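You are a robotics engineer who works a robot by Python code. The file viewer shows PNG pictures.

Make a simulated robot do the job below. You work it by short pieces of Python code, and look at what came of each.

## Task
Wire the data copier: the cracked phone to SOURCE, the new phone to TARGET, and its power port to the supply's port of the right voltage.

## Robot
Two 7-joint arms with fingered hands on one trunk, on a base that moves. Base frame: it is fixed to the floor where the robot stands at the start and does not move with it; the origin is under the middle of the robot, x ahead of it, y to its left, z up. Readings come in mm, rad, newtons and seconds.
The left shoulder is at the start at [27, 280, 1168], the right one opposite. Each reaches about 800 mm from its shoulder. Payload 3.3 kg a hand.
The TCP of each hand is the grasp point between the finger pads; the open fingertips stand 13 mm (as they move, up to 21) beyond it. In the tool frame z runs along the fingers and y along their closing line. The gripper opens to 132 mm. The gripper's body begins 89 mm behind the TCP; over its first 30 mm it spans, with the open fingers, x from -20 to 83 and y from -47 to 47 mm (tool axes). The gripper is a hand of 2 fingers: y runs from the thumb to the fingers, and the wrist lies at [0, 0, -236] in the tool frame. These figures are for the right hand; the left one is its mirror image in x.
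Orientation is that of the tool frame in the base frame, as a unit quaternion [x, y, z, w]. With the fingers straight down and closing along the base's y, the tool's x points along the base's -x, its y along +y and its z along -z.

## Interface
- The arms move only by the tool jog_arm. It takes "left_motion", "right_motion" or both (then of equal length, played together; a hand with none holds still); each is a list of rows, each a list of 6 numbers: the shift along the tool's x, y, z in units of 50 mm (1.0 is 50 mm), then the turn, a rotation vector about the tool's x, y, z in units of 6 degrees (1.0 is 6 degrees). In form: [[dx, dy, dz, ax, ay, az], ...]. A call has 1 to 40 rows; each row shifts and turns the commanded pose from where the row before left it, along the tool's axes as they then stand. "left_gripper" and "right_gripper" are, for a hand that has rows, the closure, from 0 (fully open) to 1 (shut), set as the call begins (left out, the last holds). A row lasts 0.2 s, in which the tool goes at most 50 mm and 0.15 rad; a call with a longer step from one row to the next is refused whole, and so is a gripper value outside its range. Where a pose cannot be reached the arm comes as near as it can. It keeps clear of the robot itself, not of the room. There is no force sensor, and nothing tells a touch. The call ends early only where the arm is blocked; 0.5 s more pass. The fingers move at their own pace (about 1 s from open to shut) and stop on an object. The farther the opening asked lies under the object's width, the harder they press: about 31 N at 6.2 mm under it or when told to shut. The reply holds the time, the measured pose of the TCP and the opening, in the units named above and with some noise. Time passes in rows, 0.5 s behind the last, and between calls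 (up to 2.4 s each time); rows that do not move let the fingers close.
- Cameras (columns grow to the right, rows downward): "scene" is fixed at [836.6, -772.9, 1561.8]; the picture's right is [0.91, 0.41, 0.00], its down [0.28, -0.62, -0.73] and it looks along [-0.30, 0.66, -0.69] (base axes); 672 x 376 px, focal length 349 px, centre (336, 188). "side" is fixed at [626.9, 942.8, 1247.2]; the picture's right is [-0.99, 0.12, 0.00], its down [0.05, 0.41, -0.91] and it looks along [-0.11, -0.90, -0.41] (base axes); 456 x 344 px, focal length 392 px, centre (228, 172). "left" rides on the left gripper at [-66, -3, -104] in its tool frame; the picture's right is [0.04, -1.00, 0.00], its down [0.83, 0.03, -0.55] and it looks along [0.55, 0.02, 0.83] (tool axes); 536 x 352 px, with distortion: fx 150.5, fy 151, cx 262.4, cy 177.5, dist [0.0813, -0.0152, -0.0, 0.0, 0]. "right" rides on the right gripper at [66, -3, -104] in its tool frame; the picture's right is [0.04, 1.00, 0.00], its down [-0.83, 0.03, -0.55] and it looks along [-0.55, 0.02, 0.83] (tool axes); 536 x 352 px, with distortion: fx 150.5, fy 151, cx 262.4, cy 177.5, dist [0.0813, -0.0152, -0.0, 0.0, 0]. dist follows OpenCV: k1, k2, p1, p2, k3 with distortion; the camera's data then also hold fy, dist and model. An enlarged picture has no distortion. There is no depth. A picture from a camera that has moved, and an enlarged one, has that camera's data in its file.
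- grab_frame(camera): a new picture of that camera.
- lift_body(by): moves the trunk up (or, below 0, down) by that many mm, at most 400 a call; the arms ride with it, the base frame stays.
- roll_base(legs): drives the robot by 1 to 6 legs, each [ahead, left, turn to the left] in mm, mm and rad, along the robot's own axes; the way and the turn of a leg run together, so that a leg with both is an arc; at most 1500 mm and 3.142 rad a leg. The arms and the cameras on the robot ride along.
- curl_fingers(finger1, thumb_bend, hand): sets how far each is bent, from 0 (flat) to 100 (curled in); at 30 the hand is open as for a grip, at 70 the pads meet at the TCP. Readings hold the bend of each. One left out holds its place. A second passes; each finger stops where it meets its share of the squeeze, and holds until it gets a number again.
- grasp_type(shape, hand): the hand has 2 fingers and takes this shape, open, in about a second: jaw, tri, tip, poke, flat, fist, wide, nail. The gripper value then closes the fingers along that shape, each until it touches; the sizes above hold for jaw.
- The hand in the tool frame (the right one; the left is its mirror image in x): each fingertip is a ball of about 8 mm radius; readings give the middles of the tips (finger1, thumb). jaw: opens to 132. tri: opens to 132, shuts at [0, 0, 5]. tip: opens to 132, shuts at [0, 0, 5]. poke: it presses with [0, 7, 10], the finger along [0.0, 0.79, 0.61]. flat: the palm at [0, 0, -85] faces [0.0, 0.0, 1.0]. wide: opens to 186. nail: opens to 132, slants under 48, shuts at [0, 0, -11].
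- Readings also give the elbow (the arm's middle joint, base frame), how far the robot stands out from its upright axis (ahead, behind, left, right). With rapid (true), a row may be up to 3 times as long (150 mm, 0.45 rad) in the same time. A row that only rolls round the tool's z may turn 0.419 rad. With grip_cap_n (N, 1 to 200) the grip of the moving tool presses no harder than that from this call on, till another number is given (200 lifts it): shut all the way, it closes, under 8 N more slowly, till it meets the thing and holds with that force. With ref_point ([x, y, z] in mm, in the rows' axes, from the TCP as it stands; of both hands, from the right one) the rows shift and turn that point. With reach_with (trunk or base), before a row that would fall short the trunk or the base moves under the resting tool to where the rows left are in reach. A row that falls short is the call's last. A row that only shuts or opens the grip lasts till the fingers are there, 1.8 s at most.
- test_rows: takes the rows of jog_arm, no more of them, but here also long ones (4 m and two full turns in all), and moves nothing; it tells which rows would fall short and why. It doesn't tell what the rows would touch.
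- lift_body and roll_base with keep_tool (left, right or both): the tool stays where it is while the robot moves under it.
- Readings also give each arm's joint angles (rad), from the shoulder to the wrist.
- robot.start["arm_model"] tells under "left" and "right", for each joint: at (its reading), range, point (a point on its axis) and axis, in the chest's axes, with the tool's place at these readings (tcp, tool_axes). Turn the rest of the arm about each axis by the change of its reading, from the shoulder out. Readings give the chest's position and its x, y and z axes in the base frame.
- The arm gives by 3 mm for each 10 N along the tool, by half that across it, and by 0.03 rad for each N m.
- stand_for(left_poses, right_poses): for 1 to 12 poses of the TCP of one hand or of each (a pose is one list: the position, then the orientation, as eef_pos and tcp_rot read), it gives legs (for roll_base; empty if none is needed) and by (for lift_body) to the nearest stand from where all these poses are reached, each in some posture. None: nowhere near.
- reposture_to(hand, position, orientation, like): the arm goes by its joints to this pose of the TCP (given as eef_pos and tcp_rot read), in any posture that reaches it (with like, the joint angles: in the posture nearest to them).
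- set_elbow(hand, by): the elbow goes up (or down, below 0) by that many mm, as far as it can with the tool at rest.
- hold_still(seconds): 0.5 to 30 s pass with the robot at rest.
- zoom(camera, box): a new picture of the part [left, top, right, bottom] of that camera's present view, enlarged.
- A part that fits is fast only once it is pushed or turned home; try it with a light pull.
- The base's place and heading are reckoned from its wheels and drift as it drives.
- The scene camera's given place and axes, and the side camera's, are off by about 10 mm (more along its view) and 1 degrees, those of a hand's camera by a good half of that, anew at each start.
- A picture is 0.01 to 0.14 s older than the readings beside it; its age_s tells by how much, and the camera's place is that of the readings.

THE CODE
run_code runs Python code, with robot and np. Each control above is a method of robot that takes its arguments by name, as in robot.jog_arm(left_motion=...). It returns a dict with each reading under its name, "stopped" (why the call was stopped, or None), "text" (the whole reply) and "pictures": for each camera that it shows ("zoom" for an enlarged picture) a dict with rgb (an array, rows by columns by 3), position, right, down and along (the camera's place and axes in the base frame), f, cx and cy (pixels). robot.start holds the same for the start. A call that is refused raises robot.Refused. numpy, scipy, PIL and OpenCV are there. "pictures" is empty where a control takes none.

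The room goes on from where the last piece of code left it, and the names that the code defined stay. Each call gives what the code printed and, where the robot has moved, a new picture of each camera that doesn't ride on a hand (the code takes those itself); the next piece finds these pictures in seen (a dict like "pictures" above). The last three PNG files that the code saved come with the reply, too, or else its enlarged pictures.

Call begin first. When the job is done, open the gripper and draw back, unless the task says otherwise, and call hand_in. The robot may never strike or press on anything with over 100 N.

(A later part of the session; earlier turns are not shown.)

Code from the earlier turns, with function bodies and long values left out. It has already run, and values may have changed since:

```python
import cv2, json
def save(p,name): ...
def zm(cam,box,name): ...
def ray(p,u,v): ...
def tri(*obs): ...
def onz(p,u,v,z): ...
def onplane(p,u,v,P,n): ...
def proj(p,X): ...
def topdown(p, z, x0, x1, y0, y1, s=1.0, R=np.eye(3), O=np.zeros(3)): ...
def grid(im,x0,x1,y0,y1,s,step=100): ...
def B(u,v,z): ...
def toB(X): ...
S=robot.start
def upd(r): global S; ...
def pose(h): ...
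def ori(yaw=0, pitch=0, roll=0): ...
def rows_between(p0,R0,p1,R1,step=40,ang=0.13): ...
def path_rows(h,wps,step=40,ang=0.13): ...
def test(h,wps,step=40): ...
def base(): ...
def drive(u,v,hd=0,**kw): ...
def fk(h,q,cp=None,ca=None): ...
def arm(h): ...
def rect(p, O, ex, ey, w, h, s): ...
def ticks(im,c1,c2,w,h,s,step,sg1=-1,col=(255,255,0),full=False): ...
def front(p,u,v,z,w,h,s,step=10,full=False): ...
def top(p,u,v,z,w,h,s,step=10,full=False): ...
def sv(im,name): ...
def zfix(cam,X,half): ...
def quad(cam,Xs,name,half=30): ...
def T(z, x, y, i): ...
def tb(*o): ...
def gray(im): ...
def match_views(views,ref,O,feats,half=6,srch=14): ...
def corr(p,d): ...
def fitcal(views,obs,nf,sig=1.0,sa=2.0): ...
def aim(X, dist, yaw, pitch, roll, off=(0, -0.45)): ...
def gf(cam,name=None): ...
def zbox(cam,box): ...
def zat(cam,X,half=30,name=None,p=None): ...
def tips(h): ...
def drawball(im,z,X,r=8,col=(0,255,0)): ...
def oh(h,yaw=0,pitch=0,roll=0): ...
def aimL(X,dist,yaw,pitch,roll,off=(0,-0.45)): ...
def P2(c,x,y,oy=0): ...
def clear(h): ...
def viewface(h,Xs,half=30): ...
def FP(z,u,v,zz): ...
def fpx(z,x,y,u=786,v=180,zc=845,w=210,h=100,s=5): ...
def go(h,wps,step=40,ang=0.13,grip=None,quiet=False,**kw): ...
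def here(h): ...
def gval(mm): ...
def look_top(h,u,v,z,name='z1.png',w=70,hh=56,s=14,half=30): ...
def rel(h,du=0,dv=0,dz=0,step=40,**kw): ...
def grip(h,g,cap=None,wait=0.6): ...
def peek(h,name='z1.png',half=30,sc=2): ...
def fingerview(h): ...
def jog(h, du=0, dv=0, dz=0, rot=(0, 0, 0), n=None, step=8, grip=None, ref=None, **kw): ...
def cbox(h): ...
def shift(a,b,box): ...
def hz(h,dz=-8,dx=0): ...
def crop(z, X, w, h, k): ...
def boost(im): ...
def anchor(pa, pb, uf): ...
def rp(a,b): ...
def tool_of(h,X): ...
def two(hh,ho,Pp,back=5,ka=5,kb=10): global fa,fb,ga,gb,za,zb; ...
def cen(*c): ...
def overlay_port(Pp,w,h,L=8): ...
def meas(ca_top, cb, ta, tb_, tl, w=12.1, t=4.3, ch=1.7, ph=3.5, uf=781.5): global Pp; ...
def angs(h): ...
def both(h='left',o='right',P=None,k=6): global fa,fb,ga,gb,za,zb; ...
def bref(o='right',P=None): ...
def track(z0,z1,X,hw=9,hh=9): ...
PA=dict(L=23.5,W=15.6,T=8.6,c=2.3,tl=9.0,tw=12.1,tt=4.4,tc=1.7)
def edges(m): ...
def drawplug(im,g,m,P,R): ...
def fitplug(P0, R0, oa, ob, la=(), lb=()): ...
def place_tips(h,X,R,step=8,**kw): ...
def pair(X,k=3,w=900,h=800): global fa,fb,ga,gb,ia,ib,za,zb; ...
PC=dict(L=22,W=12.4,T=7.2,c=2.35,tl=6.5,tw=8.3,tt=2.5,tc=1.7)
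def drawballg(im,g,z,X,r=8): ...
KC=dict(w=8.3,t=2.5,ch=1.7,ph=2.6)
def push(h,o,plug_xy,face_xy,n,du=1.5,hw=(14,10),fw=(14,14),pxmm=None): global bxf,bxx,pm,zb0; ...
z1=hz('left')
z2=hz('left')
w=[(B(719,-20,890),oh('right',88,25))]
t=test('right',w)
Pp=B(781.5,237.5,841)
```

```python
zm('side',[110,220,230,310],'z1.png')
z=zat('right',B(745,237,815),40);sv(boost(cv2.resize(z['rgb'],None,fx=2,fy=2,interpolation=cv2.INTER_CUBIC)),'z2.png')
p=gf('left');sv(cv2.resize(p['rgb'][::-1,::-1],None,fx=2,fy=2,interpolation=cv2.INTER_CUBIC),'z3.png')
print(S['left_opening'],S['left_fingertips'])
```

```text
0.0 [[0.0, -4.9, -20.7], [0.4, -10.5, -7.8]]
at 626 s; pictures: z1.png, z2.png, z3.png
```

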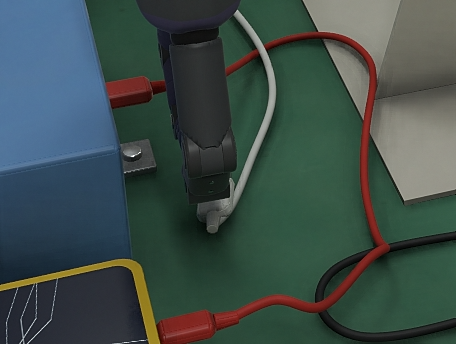

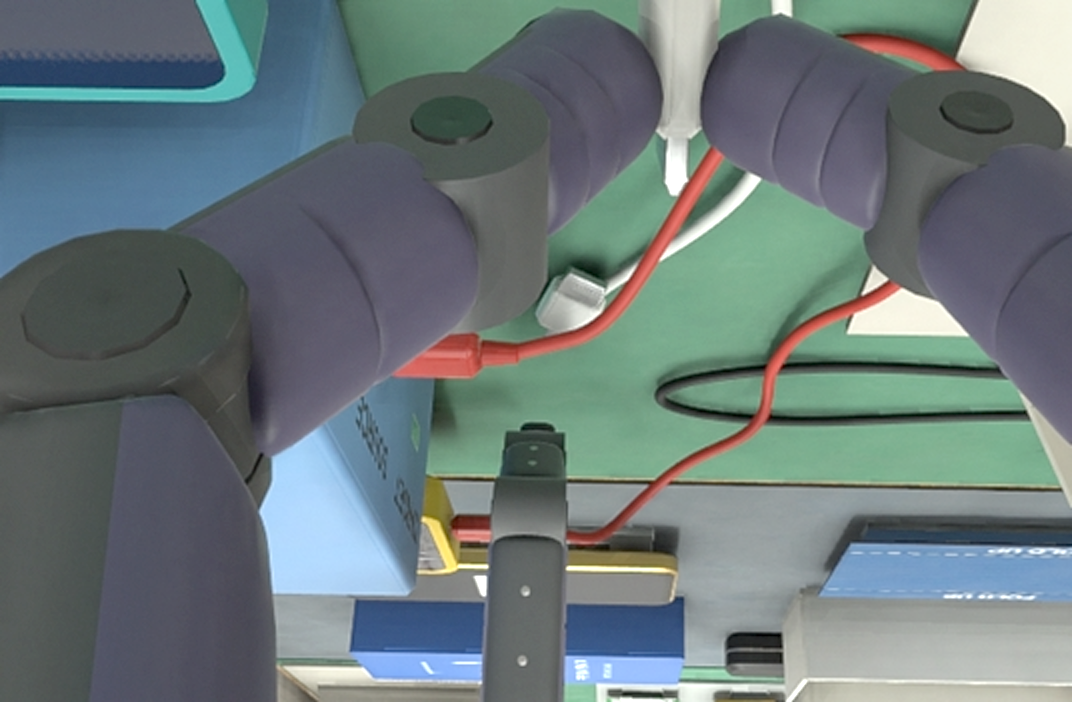

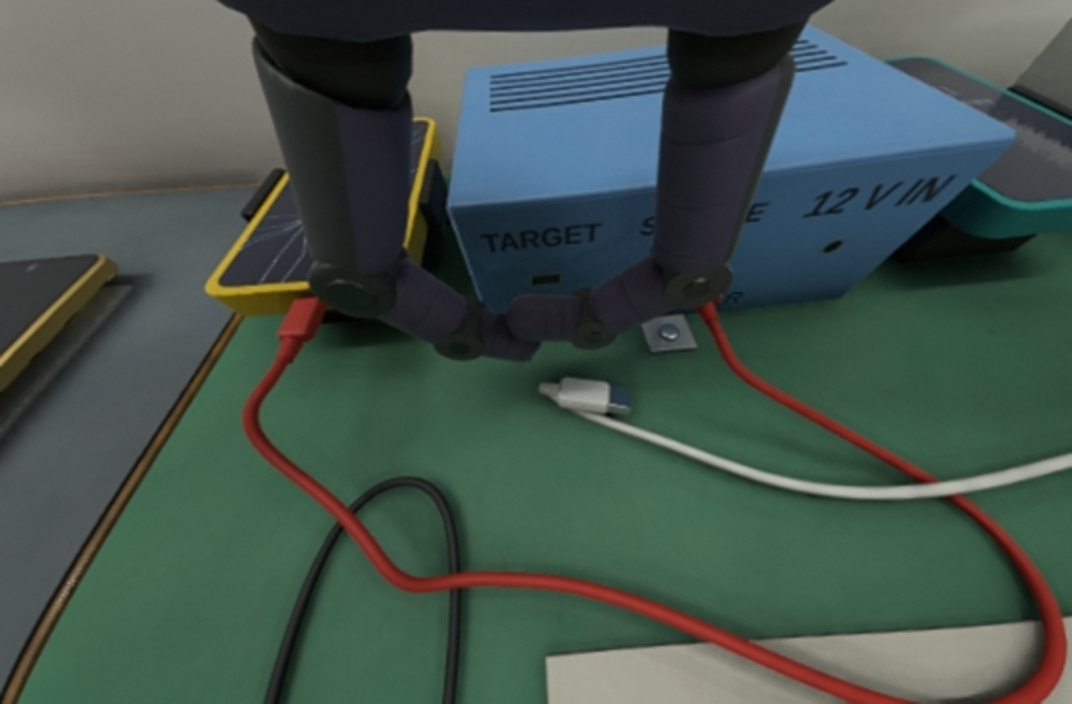

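```python
go('left',[(B(735,237,885),oh('left',0,0,0))],step=15)
upd(robot.grasp_type(shape='jaw',hand='left'))
grip('left',gval(40))
z=zat('left',B(745,205,810),30);sv(boost(cv2.resize(z['rgb'][::-1,::-1],None,fx=2,fy=2,interpolation=cv2.INTER_CUBIC)),'z1.png');zl=z
zs=zm('side',[140,255,200,300],'z2.png')
z=zat('right',B(745,205,815),30);sv(boost(cv2.resize(z['rgb'][::-1,::-1],None,fx=2,fy=2,interpolation=cv2.INTER_CUBIC)),'z3.png');zr=z
print(zl['rgb'].shape,zs['rgb'].shape)
```

```text
left at B [734.7 237.1 885.9] err [-0.3  0.1  0.9] ang [0.  0.1 0.2] open 0.0
left open 39.7 [[0.6, 28.3, 5.0], [-0.1, -27.5, 4.7]]
(351, 536, 3) (344, 456, 3)
at 634 s; pictures: scene, side, z1.png, z2.png, z3.png
```

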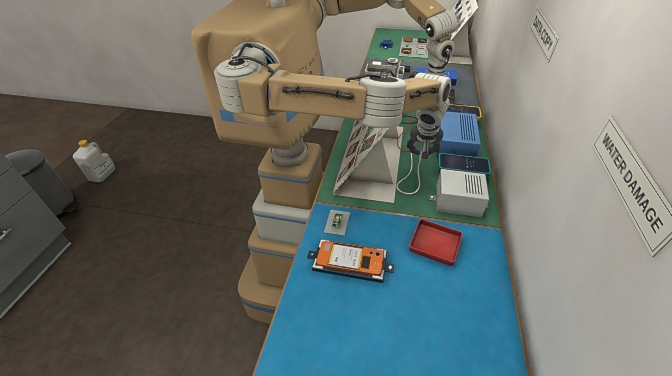

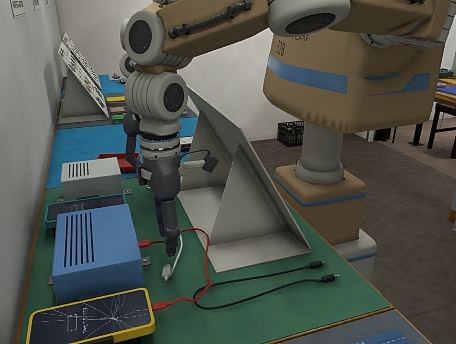

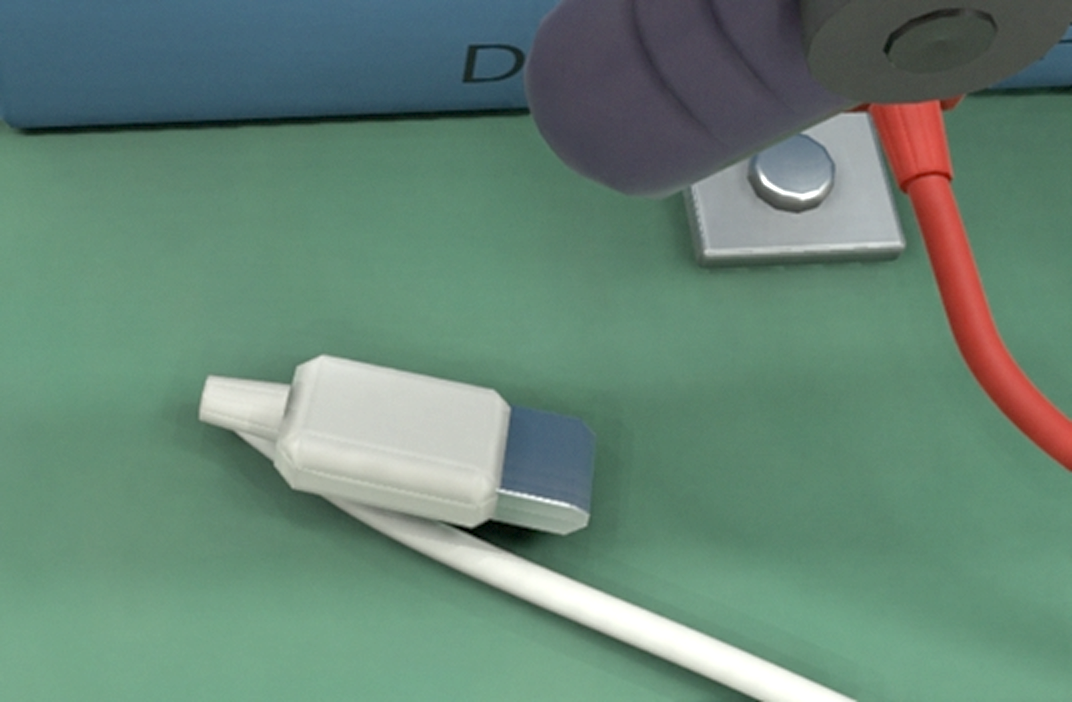

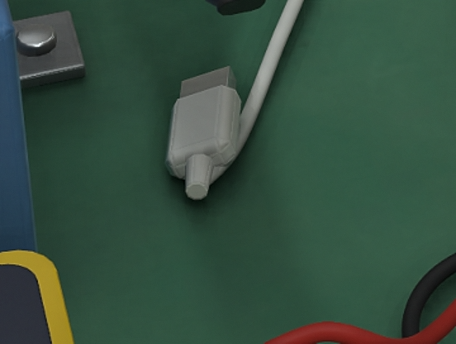

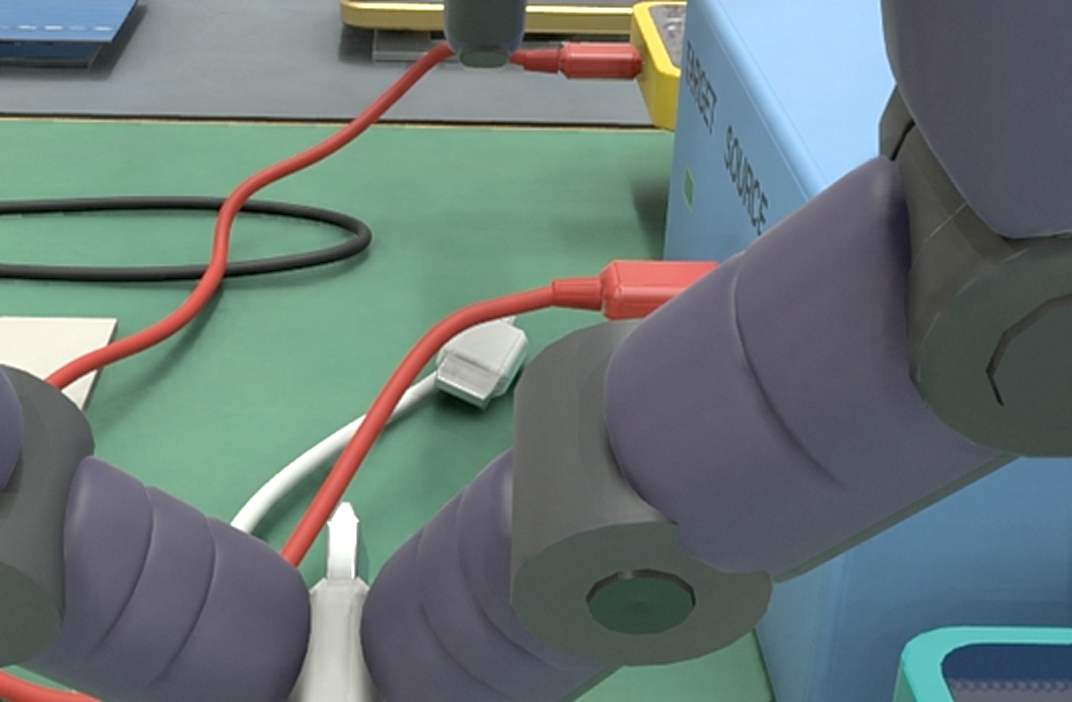

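```python
def fl(z,x,y,s=2):
    H,W=z['rgb'].shape[:2];return (z,W-1-(x+0.5)/s+0.5,H-1-(y+0.5)/s+0.5)
print('with right cam')
tb(fl(zl,597,432),fl(zr,487,397));tb(fl(zl,590,513),fl(zr,437,375))
print('with side cam')
tb(fl(zl,205,402),(zs,197,190));tb(fl(zl,597,432),(zs,181,80));tb(fl(zl,590,513),(zs,231,66))
for zz in (804,810,815): print(zz,toB(onz(*fl(zl,205,402),zz)).round(1),toB(onz(*fl(zl,400,410),zz)).round(1),toB(onz(*fl(zl,800,685),zz)).round(1))
clear('left');clear('right')
```

```text
with right cam
[735.9 199.4 806.6] [1.0, 1.0]
[725.7 202.1 810.2] [1.2, 1.2]
with side cam
[740.7 243.  801.5] [3.7, 3.7]
[736.2 199.8 799.6] [3.7, 3.7]
[725.2 202.9 803.3] [4.4, 4.4]
804 [743.4 241.5 804. ] [741.5 220.1 804. ] [710.5 182.4 804. ]
810 [740.9 241.4 810. ] [739.1 220.7 810. ] [709.1 184.2 810. ]
815 [738.9 241.3 815. ] [737.1 221.1 815. ] [708.  185.6 815. ]
 card clearance upper,fore,j5,wrist,hand [219, 155, 126, 112, 87] cam 17
 card clearance upper,fore,j5,wrist,hand [206, 126, 102, 94, 74] cam 78
at 634 s; pictures: none, as the robot has not moved
```

```python
go('left',[(B(740,300,900),oh('left',0,0,10))],step=20)
grip('left',gval(110),wait=0.8)
R=oh('left',0,0,15)
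T=[np.array(t) for t in S['left_fingertips']];t=min(T,key=lambda t:toB(R@t)[1]);print(t,[toB(R@t).round(1) for t in T])
tpush=t
go('left',[(B(761,234,850)-R@t,R)],step=15)
go('left',[(B(761,234,825)-R@t,R)],step=8)
print([toB(x).round(1) for x in tips('left')])
zm('side',[110,220,230,330],'z1.png')
z=zat('right',B(745,225,815),30);sv(boost(cv2.resize(z['rgb'][::-1,::-1],None,fx=2,fy=2,interpolation=cv2.INTER_CUBIC)),'z2.png')
p=gf('left');sv(cv2.resize(p['rgb'][::-1,::-1],None,fx=2,fy=2,interpolation=cv2.INTER_CUBIC),'z3.png')
```

```text
left at B [740.4 300.6 899.7] err [ 0.4  0.6 -0.3] ang [-0.3 -0.   0. ] open 39.7
left open 105.2 [[0.0, 63.2, 5.4], [0.2, -62.5, 4.6]]
[ 0.  63.2  5.4] [array([  0. , -59.6, -21.6]), array([ 0.2, 61.6, 11.7])]
left at B [760.3 294.8 872.3] err [-0.7  1.2  0.7] ang [ 0.5 -0.3  0.1] open 105.2
left at B [762.5 292.1 845.2] err [ 1.5 -1.6 -1.4] ang [-0.3  0.3  0. ] open 105.2
[array([762.4, 232.3, 823.9]), array([762.8, 353.7, 856.6])]
at 643 s; pictures: scene, side, z1.png, z2.png, z3.png
```

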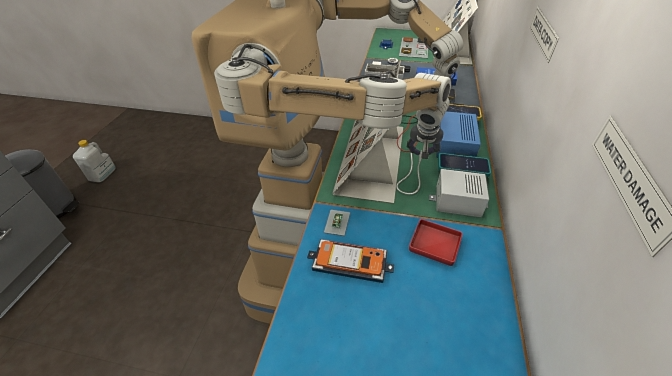

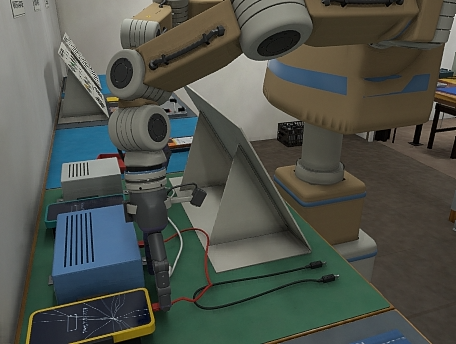

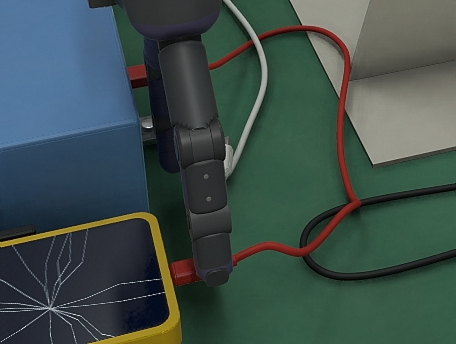

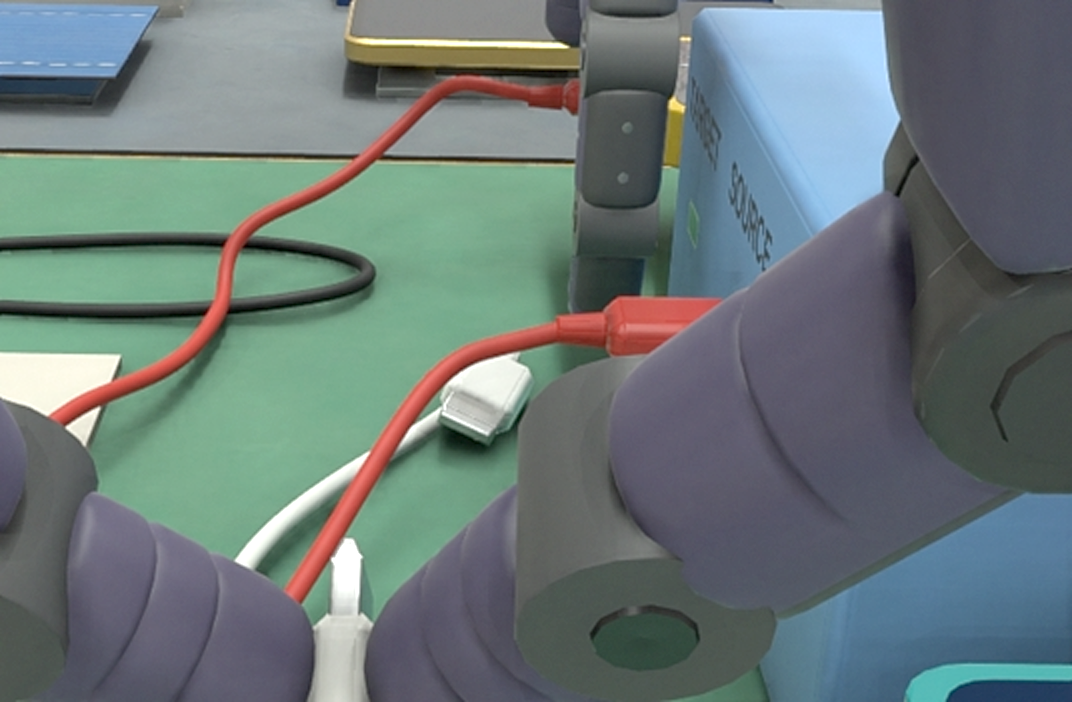

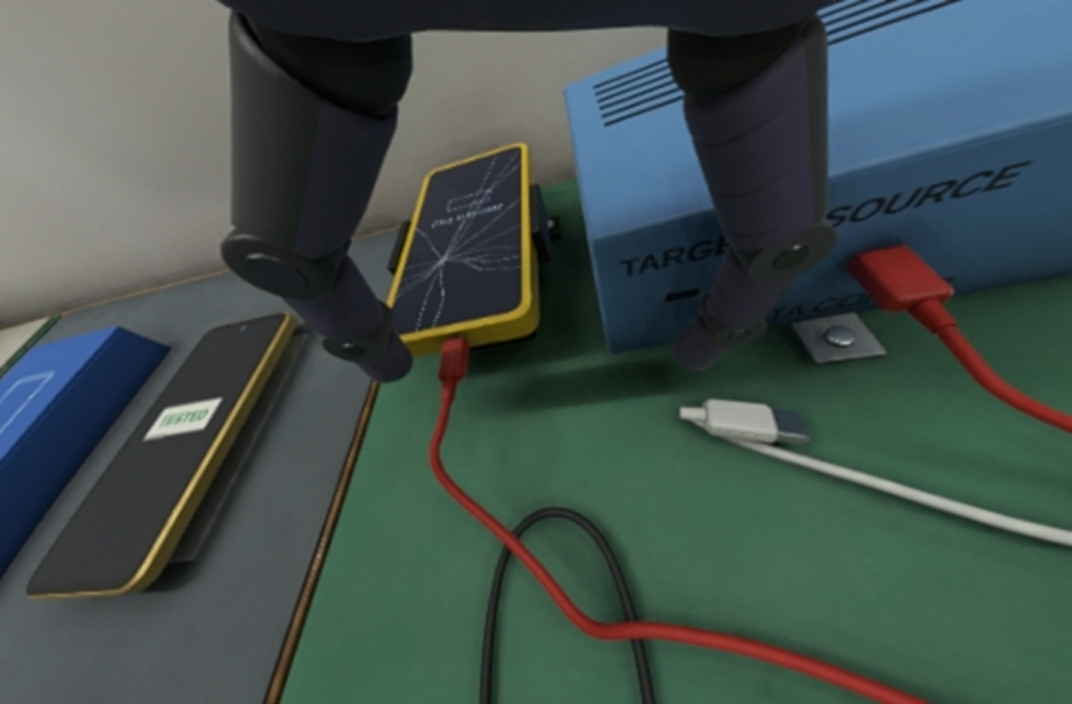

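```python
R=oh('left',0,0,23);t=tpush
go('left',[(B(761,234,825)-R@t,R)],step=6,ang=0.05)
go('left',[(B(759,234,813)-R@t,R)],step=5)
print([toB(x).round(1) for x in tips('left')])
go('left',[(B(732,233,813)-R@t,R)],step=4)
print([toB(x).round(1) for x in tips('left')])
z=zat('left',B(725,220,808),40);sv(boost(cv2.resize(z['rgb'][::-1,::-1],None,fx=2,fy=2,interpolation=cv2.INTER_CUBIC)),'z1.png');zl=z
z=zat('right',B(735,225,815),30);sv(boost(cv2.resize(z['rgb'][::-1,::-1],None,fx=2,fy=2,interpolation=cv2.INTER_CUBIC)),'z2.png');zr=z
```

```text
left at B [761.  290.4 855.7] err [0.  0.4 1. ] ang [ 0.2 -0.2 -0. ] open 105.2
left at B [758.8 290.1 842. ] err [-0.2  0.  -0.7] ang [ 0.1  0.4 -0.1] open 105.2
[array([758.5, 234.1, 812.2]), array([759.3, 349.4, 862.3])]
left at B [733.  287.5 841.8] err [ 1.  -1.6 -0.9] ang [-0.4 -0.2 -0.2] open 105.4
[array([733.2, 232.2, 812.9]), array([733.3, 346.9, 861.6])]
at 647 s; pictures: scene, side, z1.png, z2.png
```

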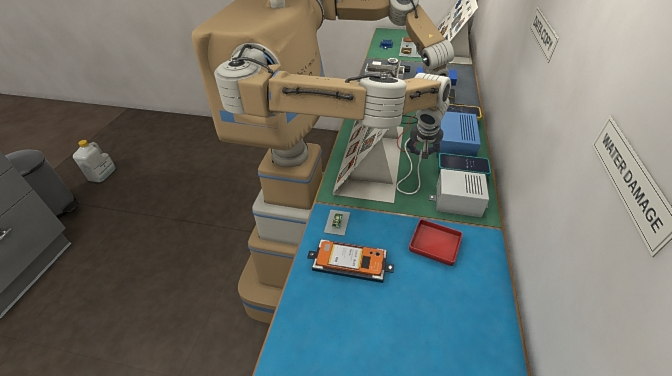

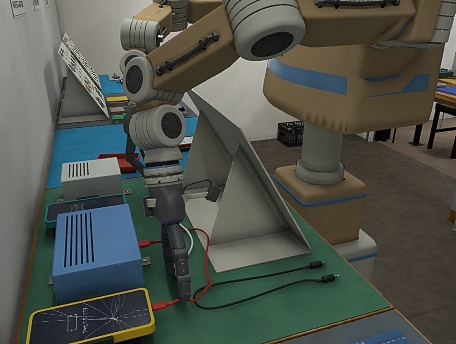

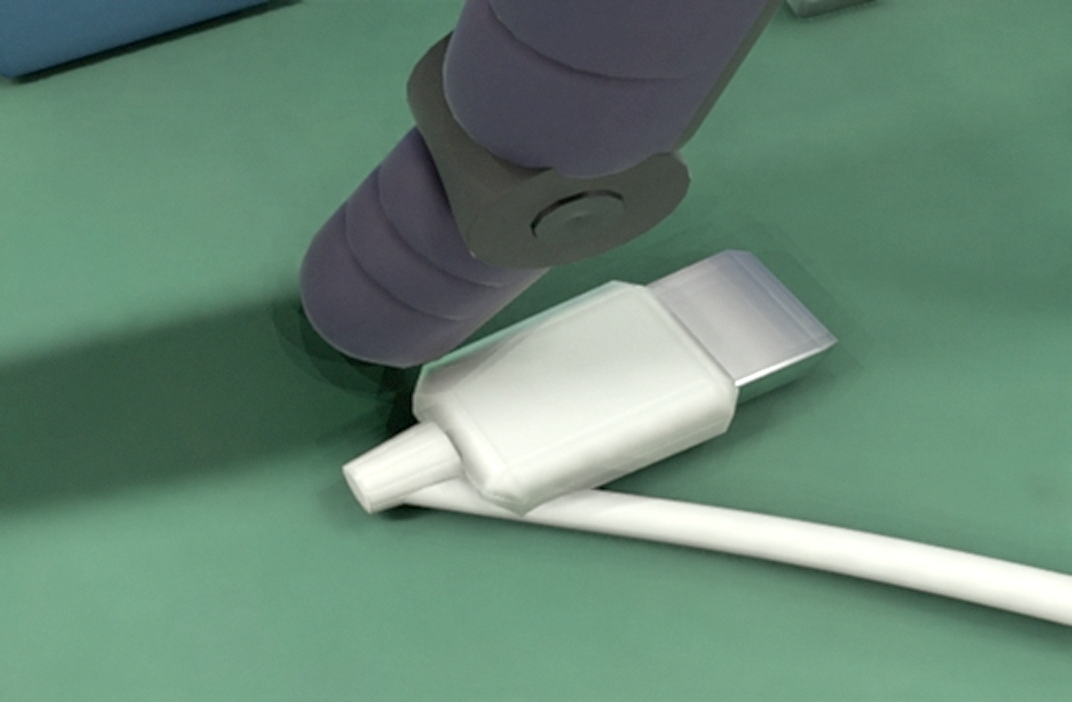

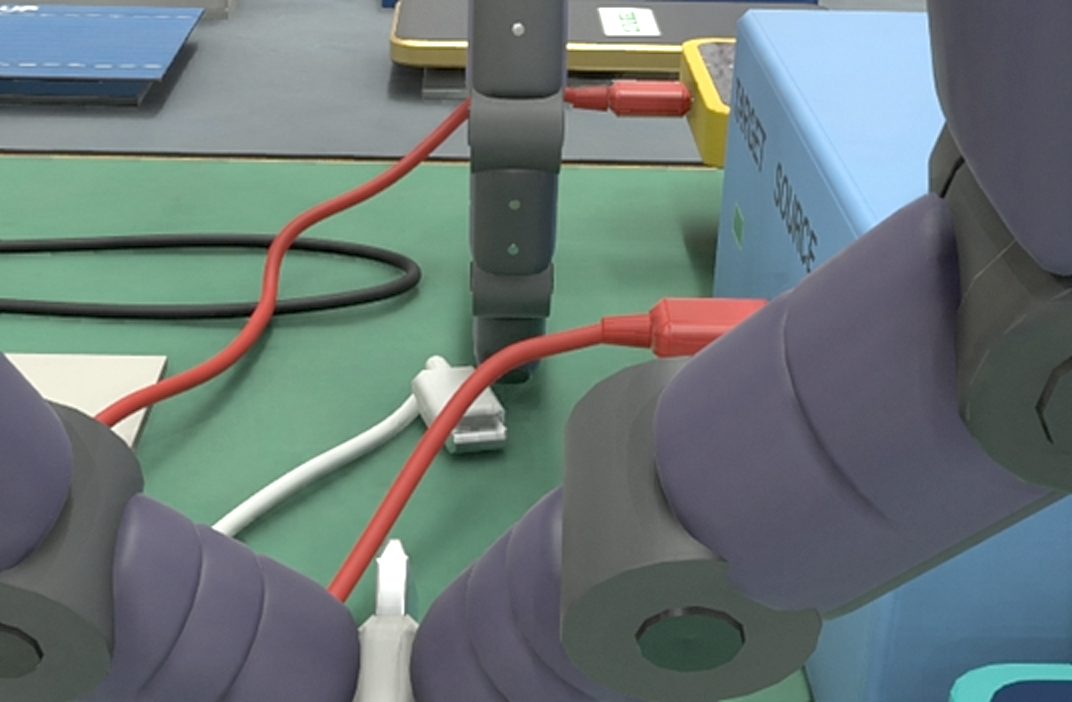

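```python
R=oh('left',0,0,23);t=tpush
go('left',[(B(737,235,813)-R@t,R),(B(738,236,860)-R@t,R)],step=10)
go('left',[(B(725,260,905),oh('left',0,0,0))],step=20,grip=gval(24))
wp=[(B(720,225,905),oh('left',-35,0,0)),(B(718,225,880),oh('left',-68,-8,0))]
print(test('left',wp))
go('left',wp,step=20)
clear('left')
zl,f=look_top('left',720,219,812,'z1.png')
z=zat('right',B(722,220,812),30);sv(boost(cv2.resize(z['rgb'][::-1,::-1],None,fx=2,fy=2,interpolation=cv2.INTER_CUBIC)),'z2.png');zr=z
sv(boost(cv2.resize(zl['rgb'][::-1,::-1],None,fx=2,fy=2,interpolation=cv2.INTER_CUBIC)),'z3.png')
```

```text
left at B [737.5 292.3 891.9] err [-0.5  0.2  2.2] ang [-0.  -0.1  0.3] open 105.4
left at B [723.4 260.6 905.2] err [-1.6  0.6  0.2] ang [ 0.4 -0.4 -0.4] open 49.2
every row is in reach
left fingertips at the last pose, as now bent (base frame): [[632.0, 359.0, 874.0], [685.0, 395.0, 875.0]]
left at B [718.6 224.7 880. ] err [ 0.6 -0.3  0. ] ang [0.  0.6 0.4] open 24.6
 card clearance upper,fore,j5,wrist,hand [212, 148, 121, 106, 71] cam 72
at 653 s; pictures: scene, side, z1.png, z2.png, z3.png
```

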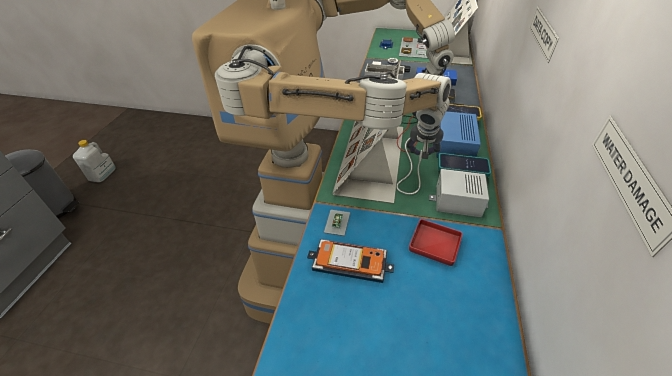

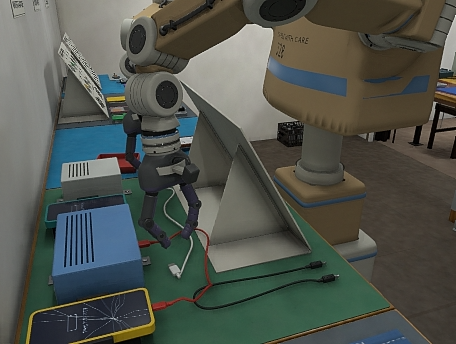

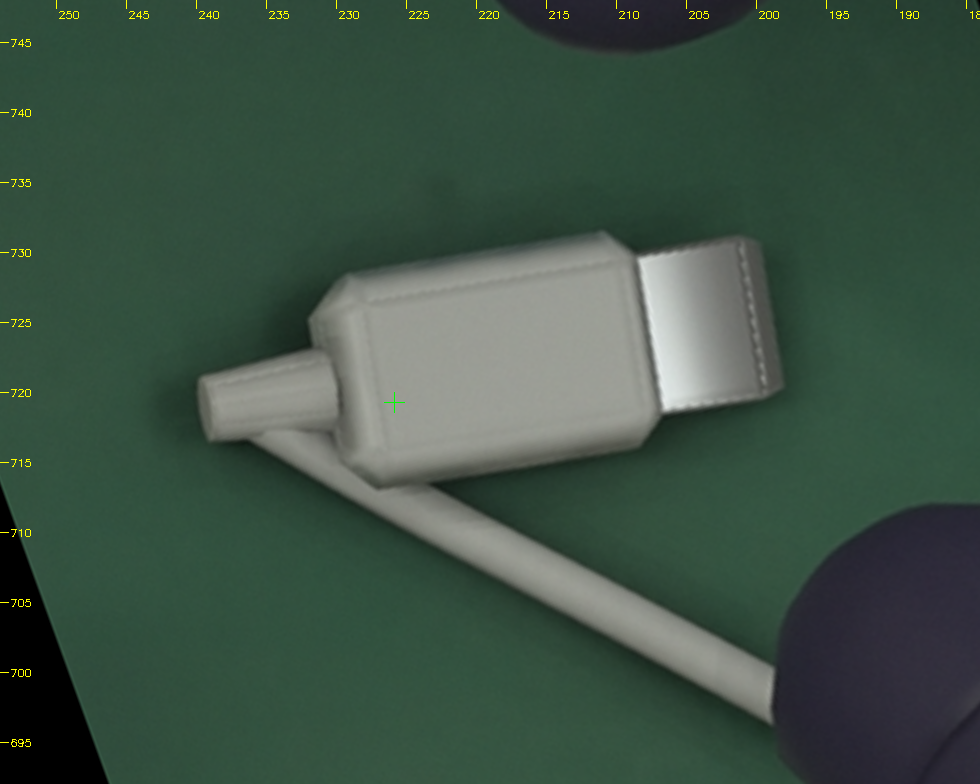

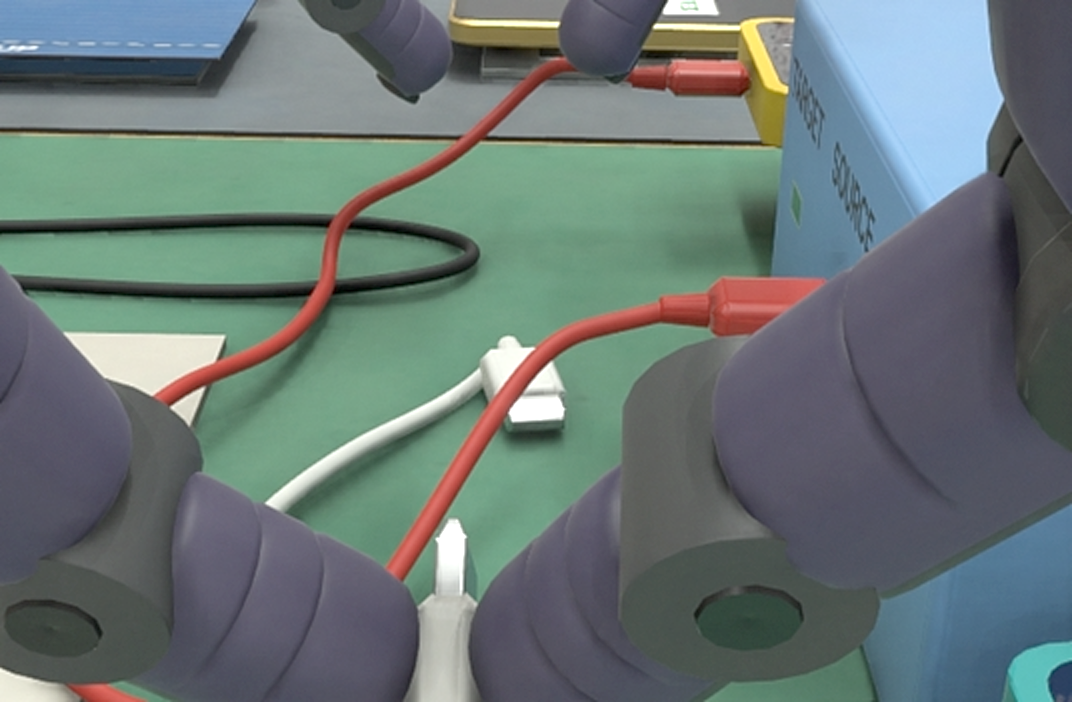

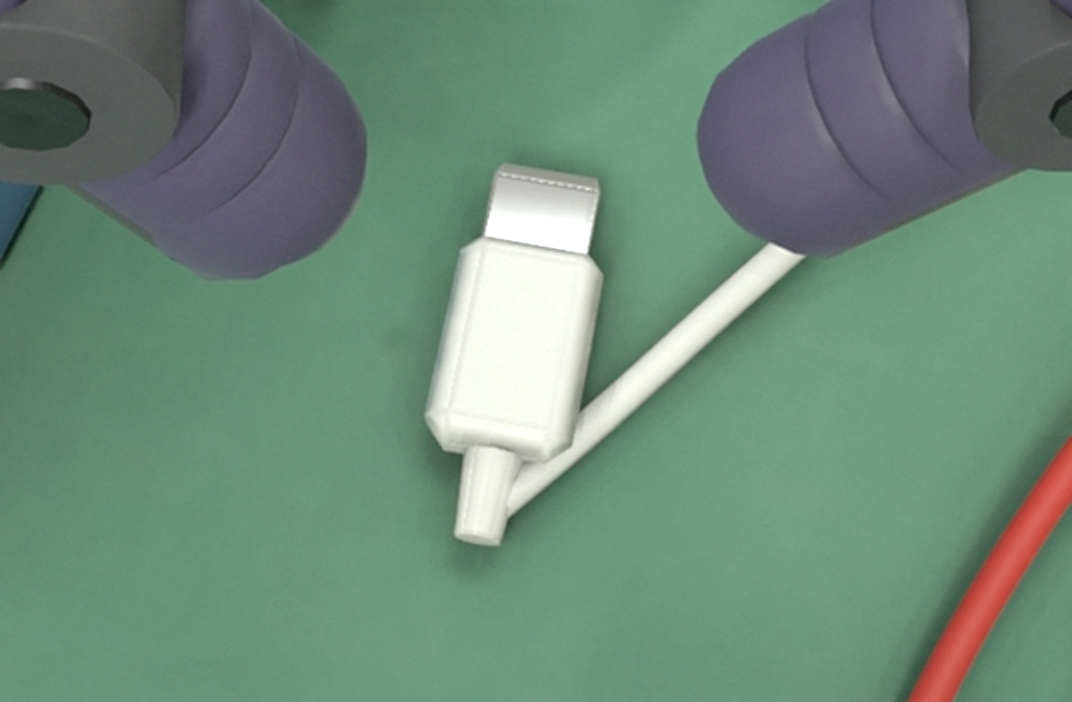

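```python
print(PA,PC,KC)
tb(fl(zl,503,165),fl(zr,565,421));tb(fl(zl,598,177),fl(zr,512,423));tb(fl(zl,478,536),fl(zr,508,343))
```

```text
{'L': 23.5, 'W': 15.6, 'T': 8.6, 'c': 2.3, 'tl': 9.0, 'tw': 12.1, 'tt': 4.4, 'tc': 1.7} {'L': 22, 'W': 12.4, 'T': 7.2, 'c': 2.35, 'tl': 6.5, 'tw': 8.3, 'tt': 2.5, 'tc': 1.7} {'w': 8.3, 't': 2.5, 'ch': 1.7, 'ph': 2.6}
[730.2 197.4 805.6] [1.5, 1.5]
[719.4 195.2 805.8] [1.5, 1.5]
[717.7 237.8 805.8] [1.7, 1.7]
at 653 s; pictures: none, as the robot has not moved
```

```python
grip('left',gval(16),cap=6)
R=oh('left',-78,0,0)
go('left',[(B(722,201,870),R)],step=10)
go('left',[(B(722.5,200.5,850),R)],step=6)
zl,f=look_top('left',722,212,808,'z1.png')
z=zat('right',B(750,205,860),40);sv(boost(cv2.resize(z['rgb'][::-1,::-1],None,fx=2,fy=2,interpolation=cv2.INTER_CUBIC)),'z2.png');zr=z
zm('side',[120,200,210,290],'z3.png')
```

```text
left open 15.7 [[0.6, 16.0, 5.3], [-0.1, -16.1, 3.8]]
left at B [722.7 201.8 868.8] err [ 0.7  0.8 -1.2] ang [-0.1 -0.1 -0.5] open 15.7
left at B [721.6 200.2 851.1] err [-0.9 -0.3  1.1] ang [-0.1  0.1  0.4] open 15.7
at 656 s; pictures: scene, side, z1.png, z2.png, z3.png
```

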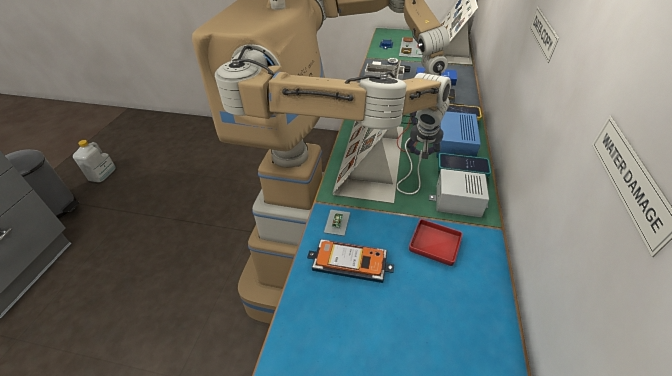

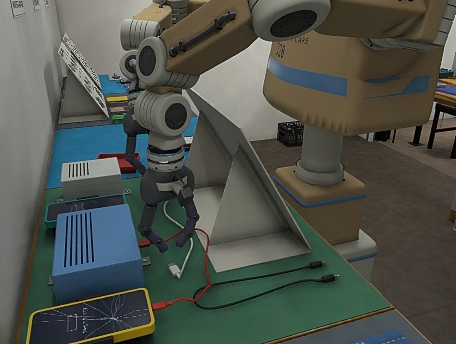

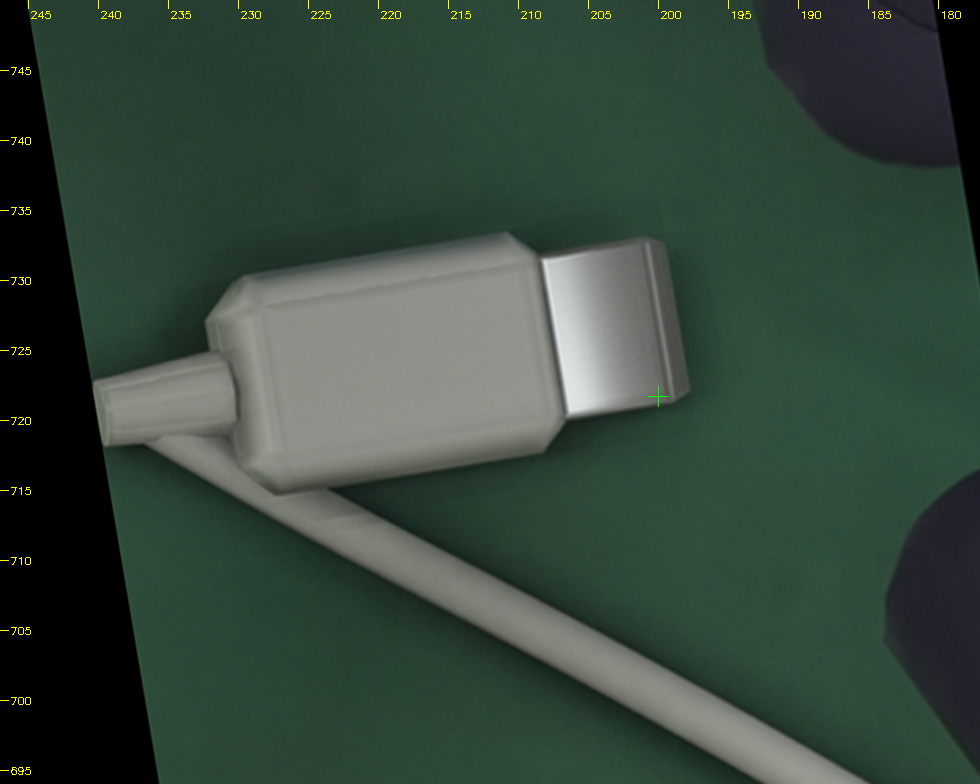

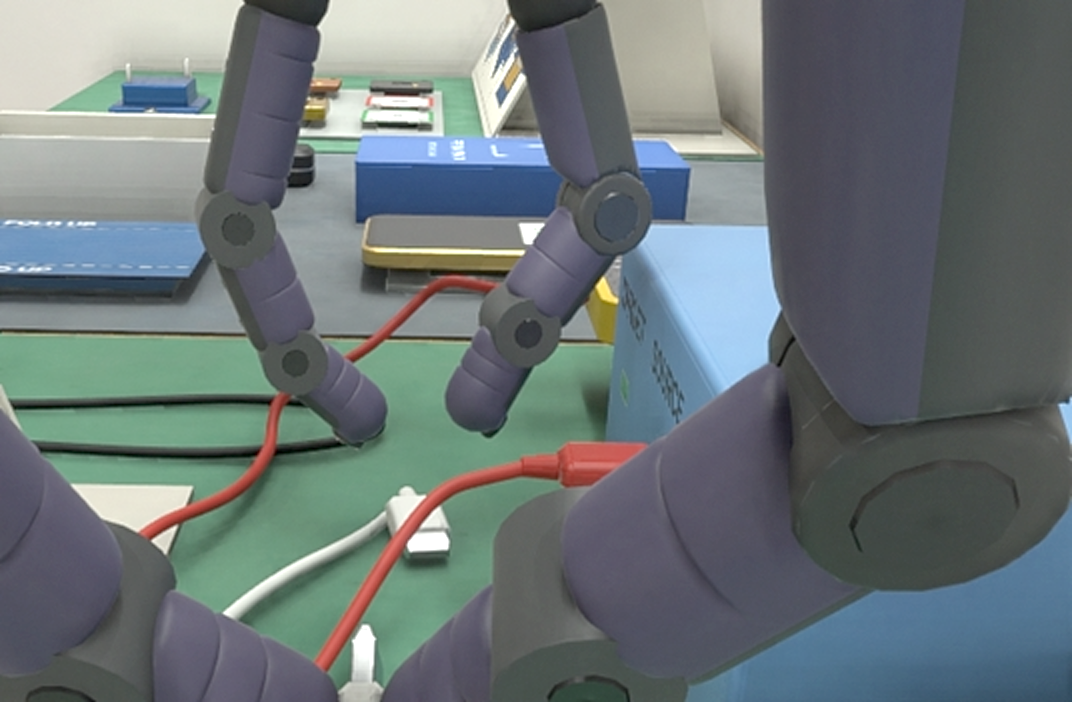

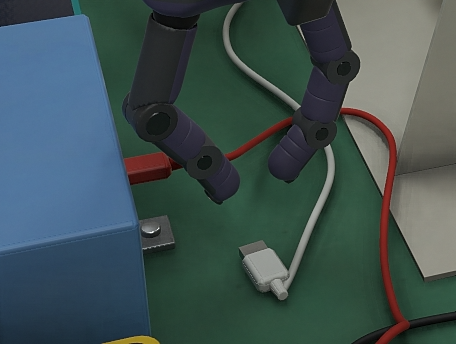

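```python
grip('left',gval(2),cap=6)
R=oh('left',-88,20,0)
place_tips('left',B(719,200,848),R,step=8,ang=0.08)
place_tips('left',B(719,190,826),R,step=6)
z=zat('right',B(740,195,835),30);sv(boost(cv2.resize(z['rgb'][::-1,::-1],None,fx=2,fy=2,interpolation=cv2.INTER_CUBIC)),'z2.png');zr=z
zl,f=look_top('left',730,195,808,'z1.png',w=90,hh=90,s=9,half=50)
zm('side',[120,210,210,290],'z3.png');clear('left')
print([toB(x).round(1) for x in tips('left')])
```

```text
left open 0.0 [[0.2, 6.2, 4.6], [0.9, -6.1, 5.2]]
left at B [718.5 203.4 851.2] err [-0.4  1.7 -1.4] ang [-0.2 -0.1  0.1] open 0.0
left at B [719.9 189.3 830.8] err [ 1.  -2.4  0.2] ang [-0.1 -0.1 -0.4] open 0.0
 card clearance upper,fore,j5,wrist,hand [216, 100, 93, 88, 66] cam 91
[array([713.8, 187.3, 826.5]), array([726.1, 186.8, 826.2])]
at 661 s; pictures: scene, side, z2.png, z1.png, z3.png
```

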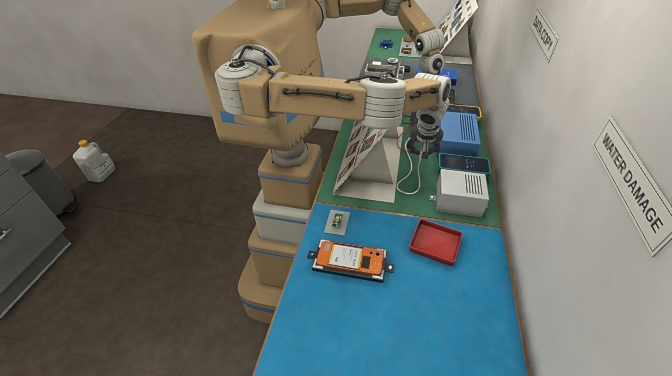

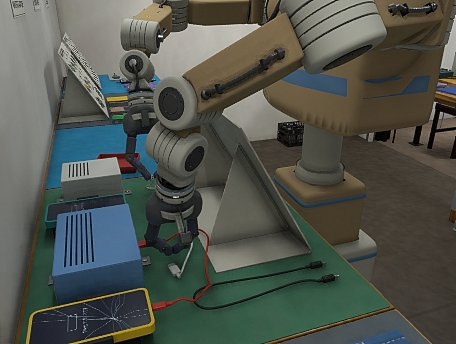

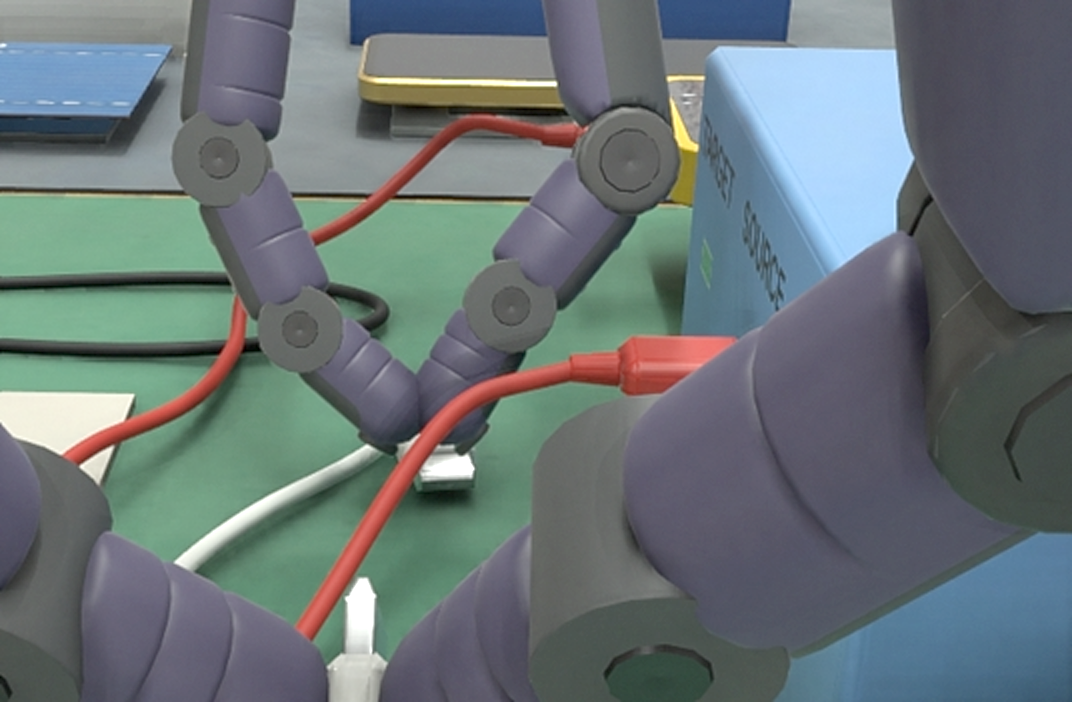

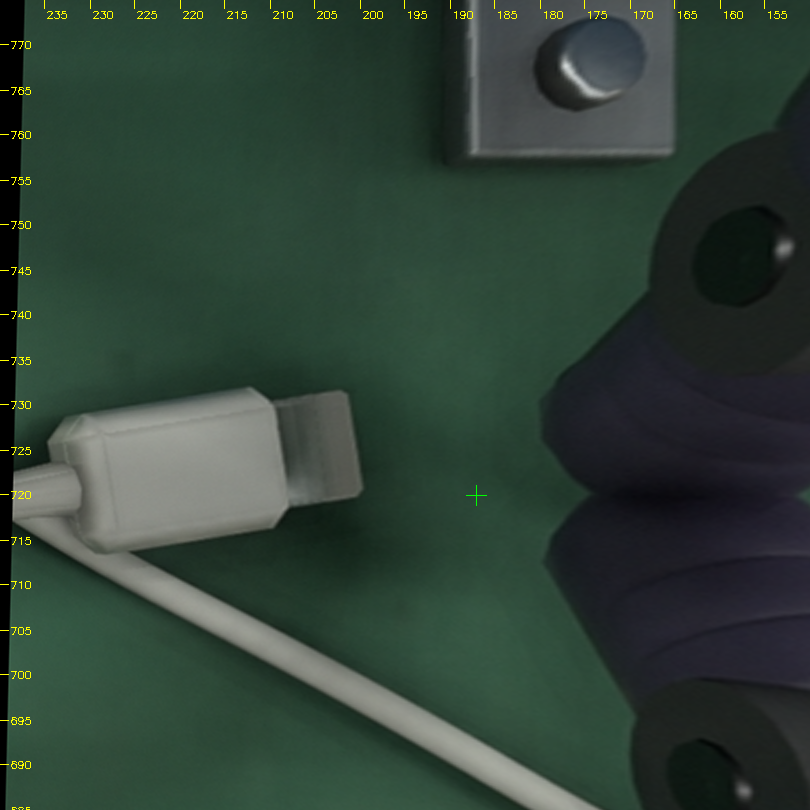

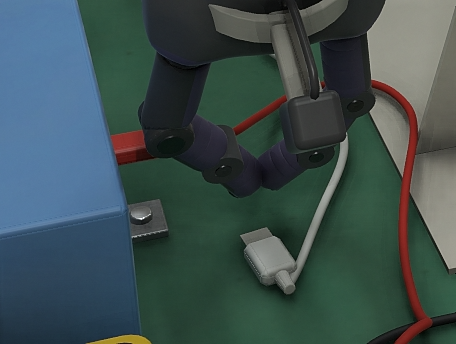

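```python
jog('left',du=-3,dv=3,dz=-14,step=4)
print([toB(x).round(1) for x in tips('left')])
jog('left',dv=26,step=3)
print([toB(x).round(1) for x in tips('left')])
zl,f=look_top('left',725,235,808,'z1.png',w=90,hh=90,s=9,half=50)
zm('side',[120,220,210,300],'z3.png')
```

```text
[array([709.8, 191.3, 813. ]), array([722.1, 190.8, 812.7])]
[array([710.5, 217.6, 810.9]), array([722.4, 216.4, 812.5])]
at 664 s; pictures: scene, side, z1.png, z3.png
```

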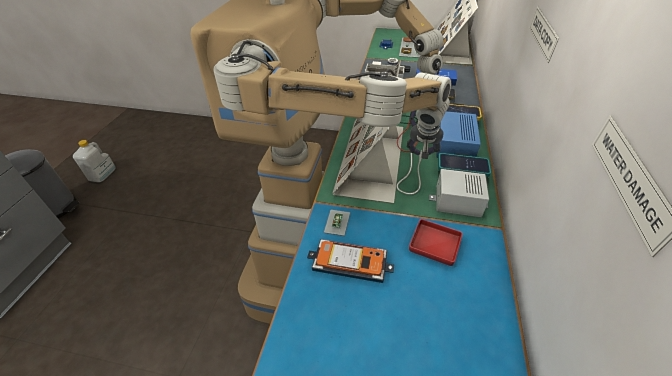

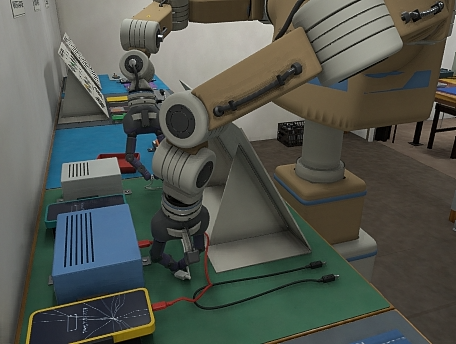

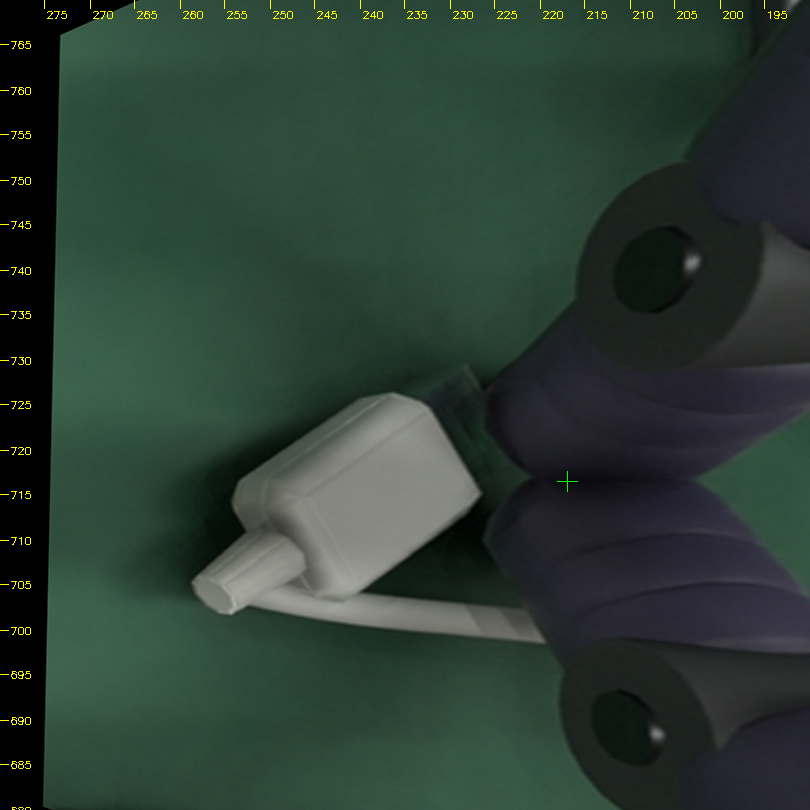

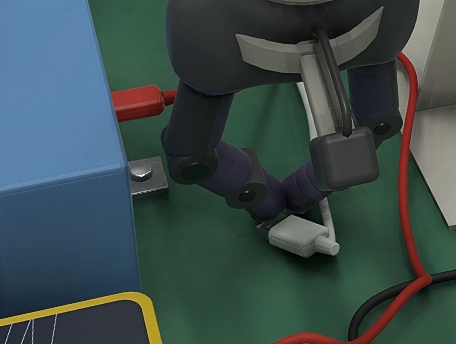

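```python
jog('left',dv=-5,dz=2,step=3)
jog('left',dz=25,step=6)
R=oh('left',-50,0,0)
go('left',[(B(718,235,860),R)],step=10,ang=0.1,grip=gval(24))
zl,f=look_top('left',715,240,808,'z1.png',w=90,hh=90,s=9,half=40)
zm('side',[140,240,210,300],'z3.png')
z=zat('right',B(715,240,812),30);sv(boost(cv2.resize(z['rgb'][::-1,::-1],None,fx=2,fy=2,interpolation=cv2.INTER_CUBIC)),'z2.png');zr=z
```

```text
left at B [718.  237.  861.1] err [-0.   2.   1.1] ang [0.2 0.  0.1] open 23.5
at 669 s; pictures: scene, side, z1.png, z3.png, z2.png
```

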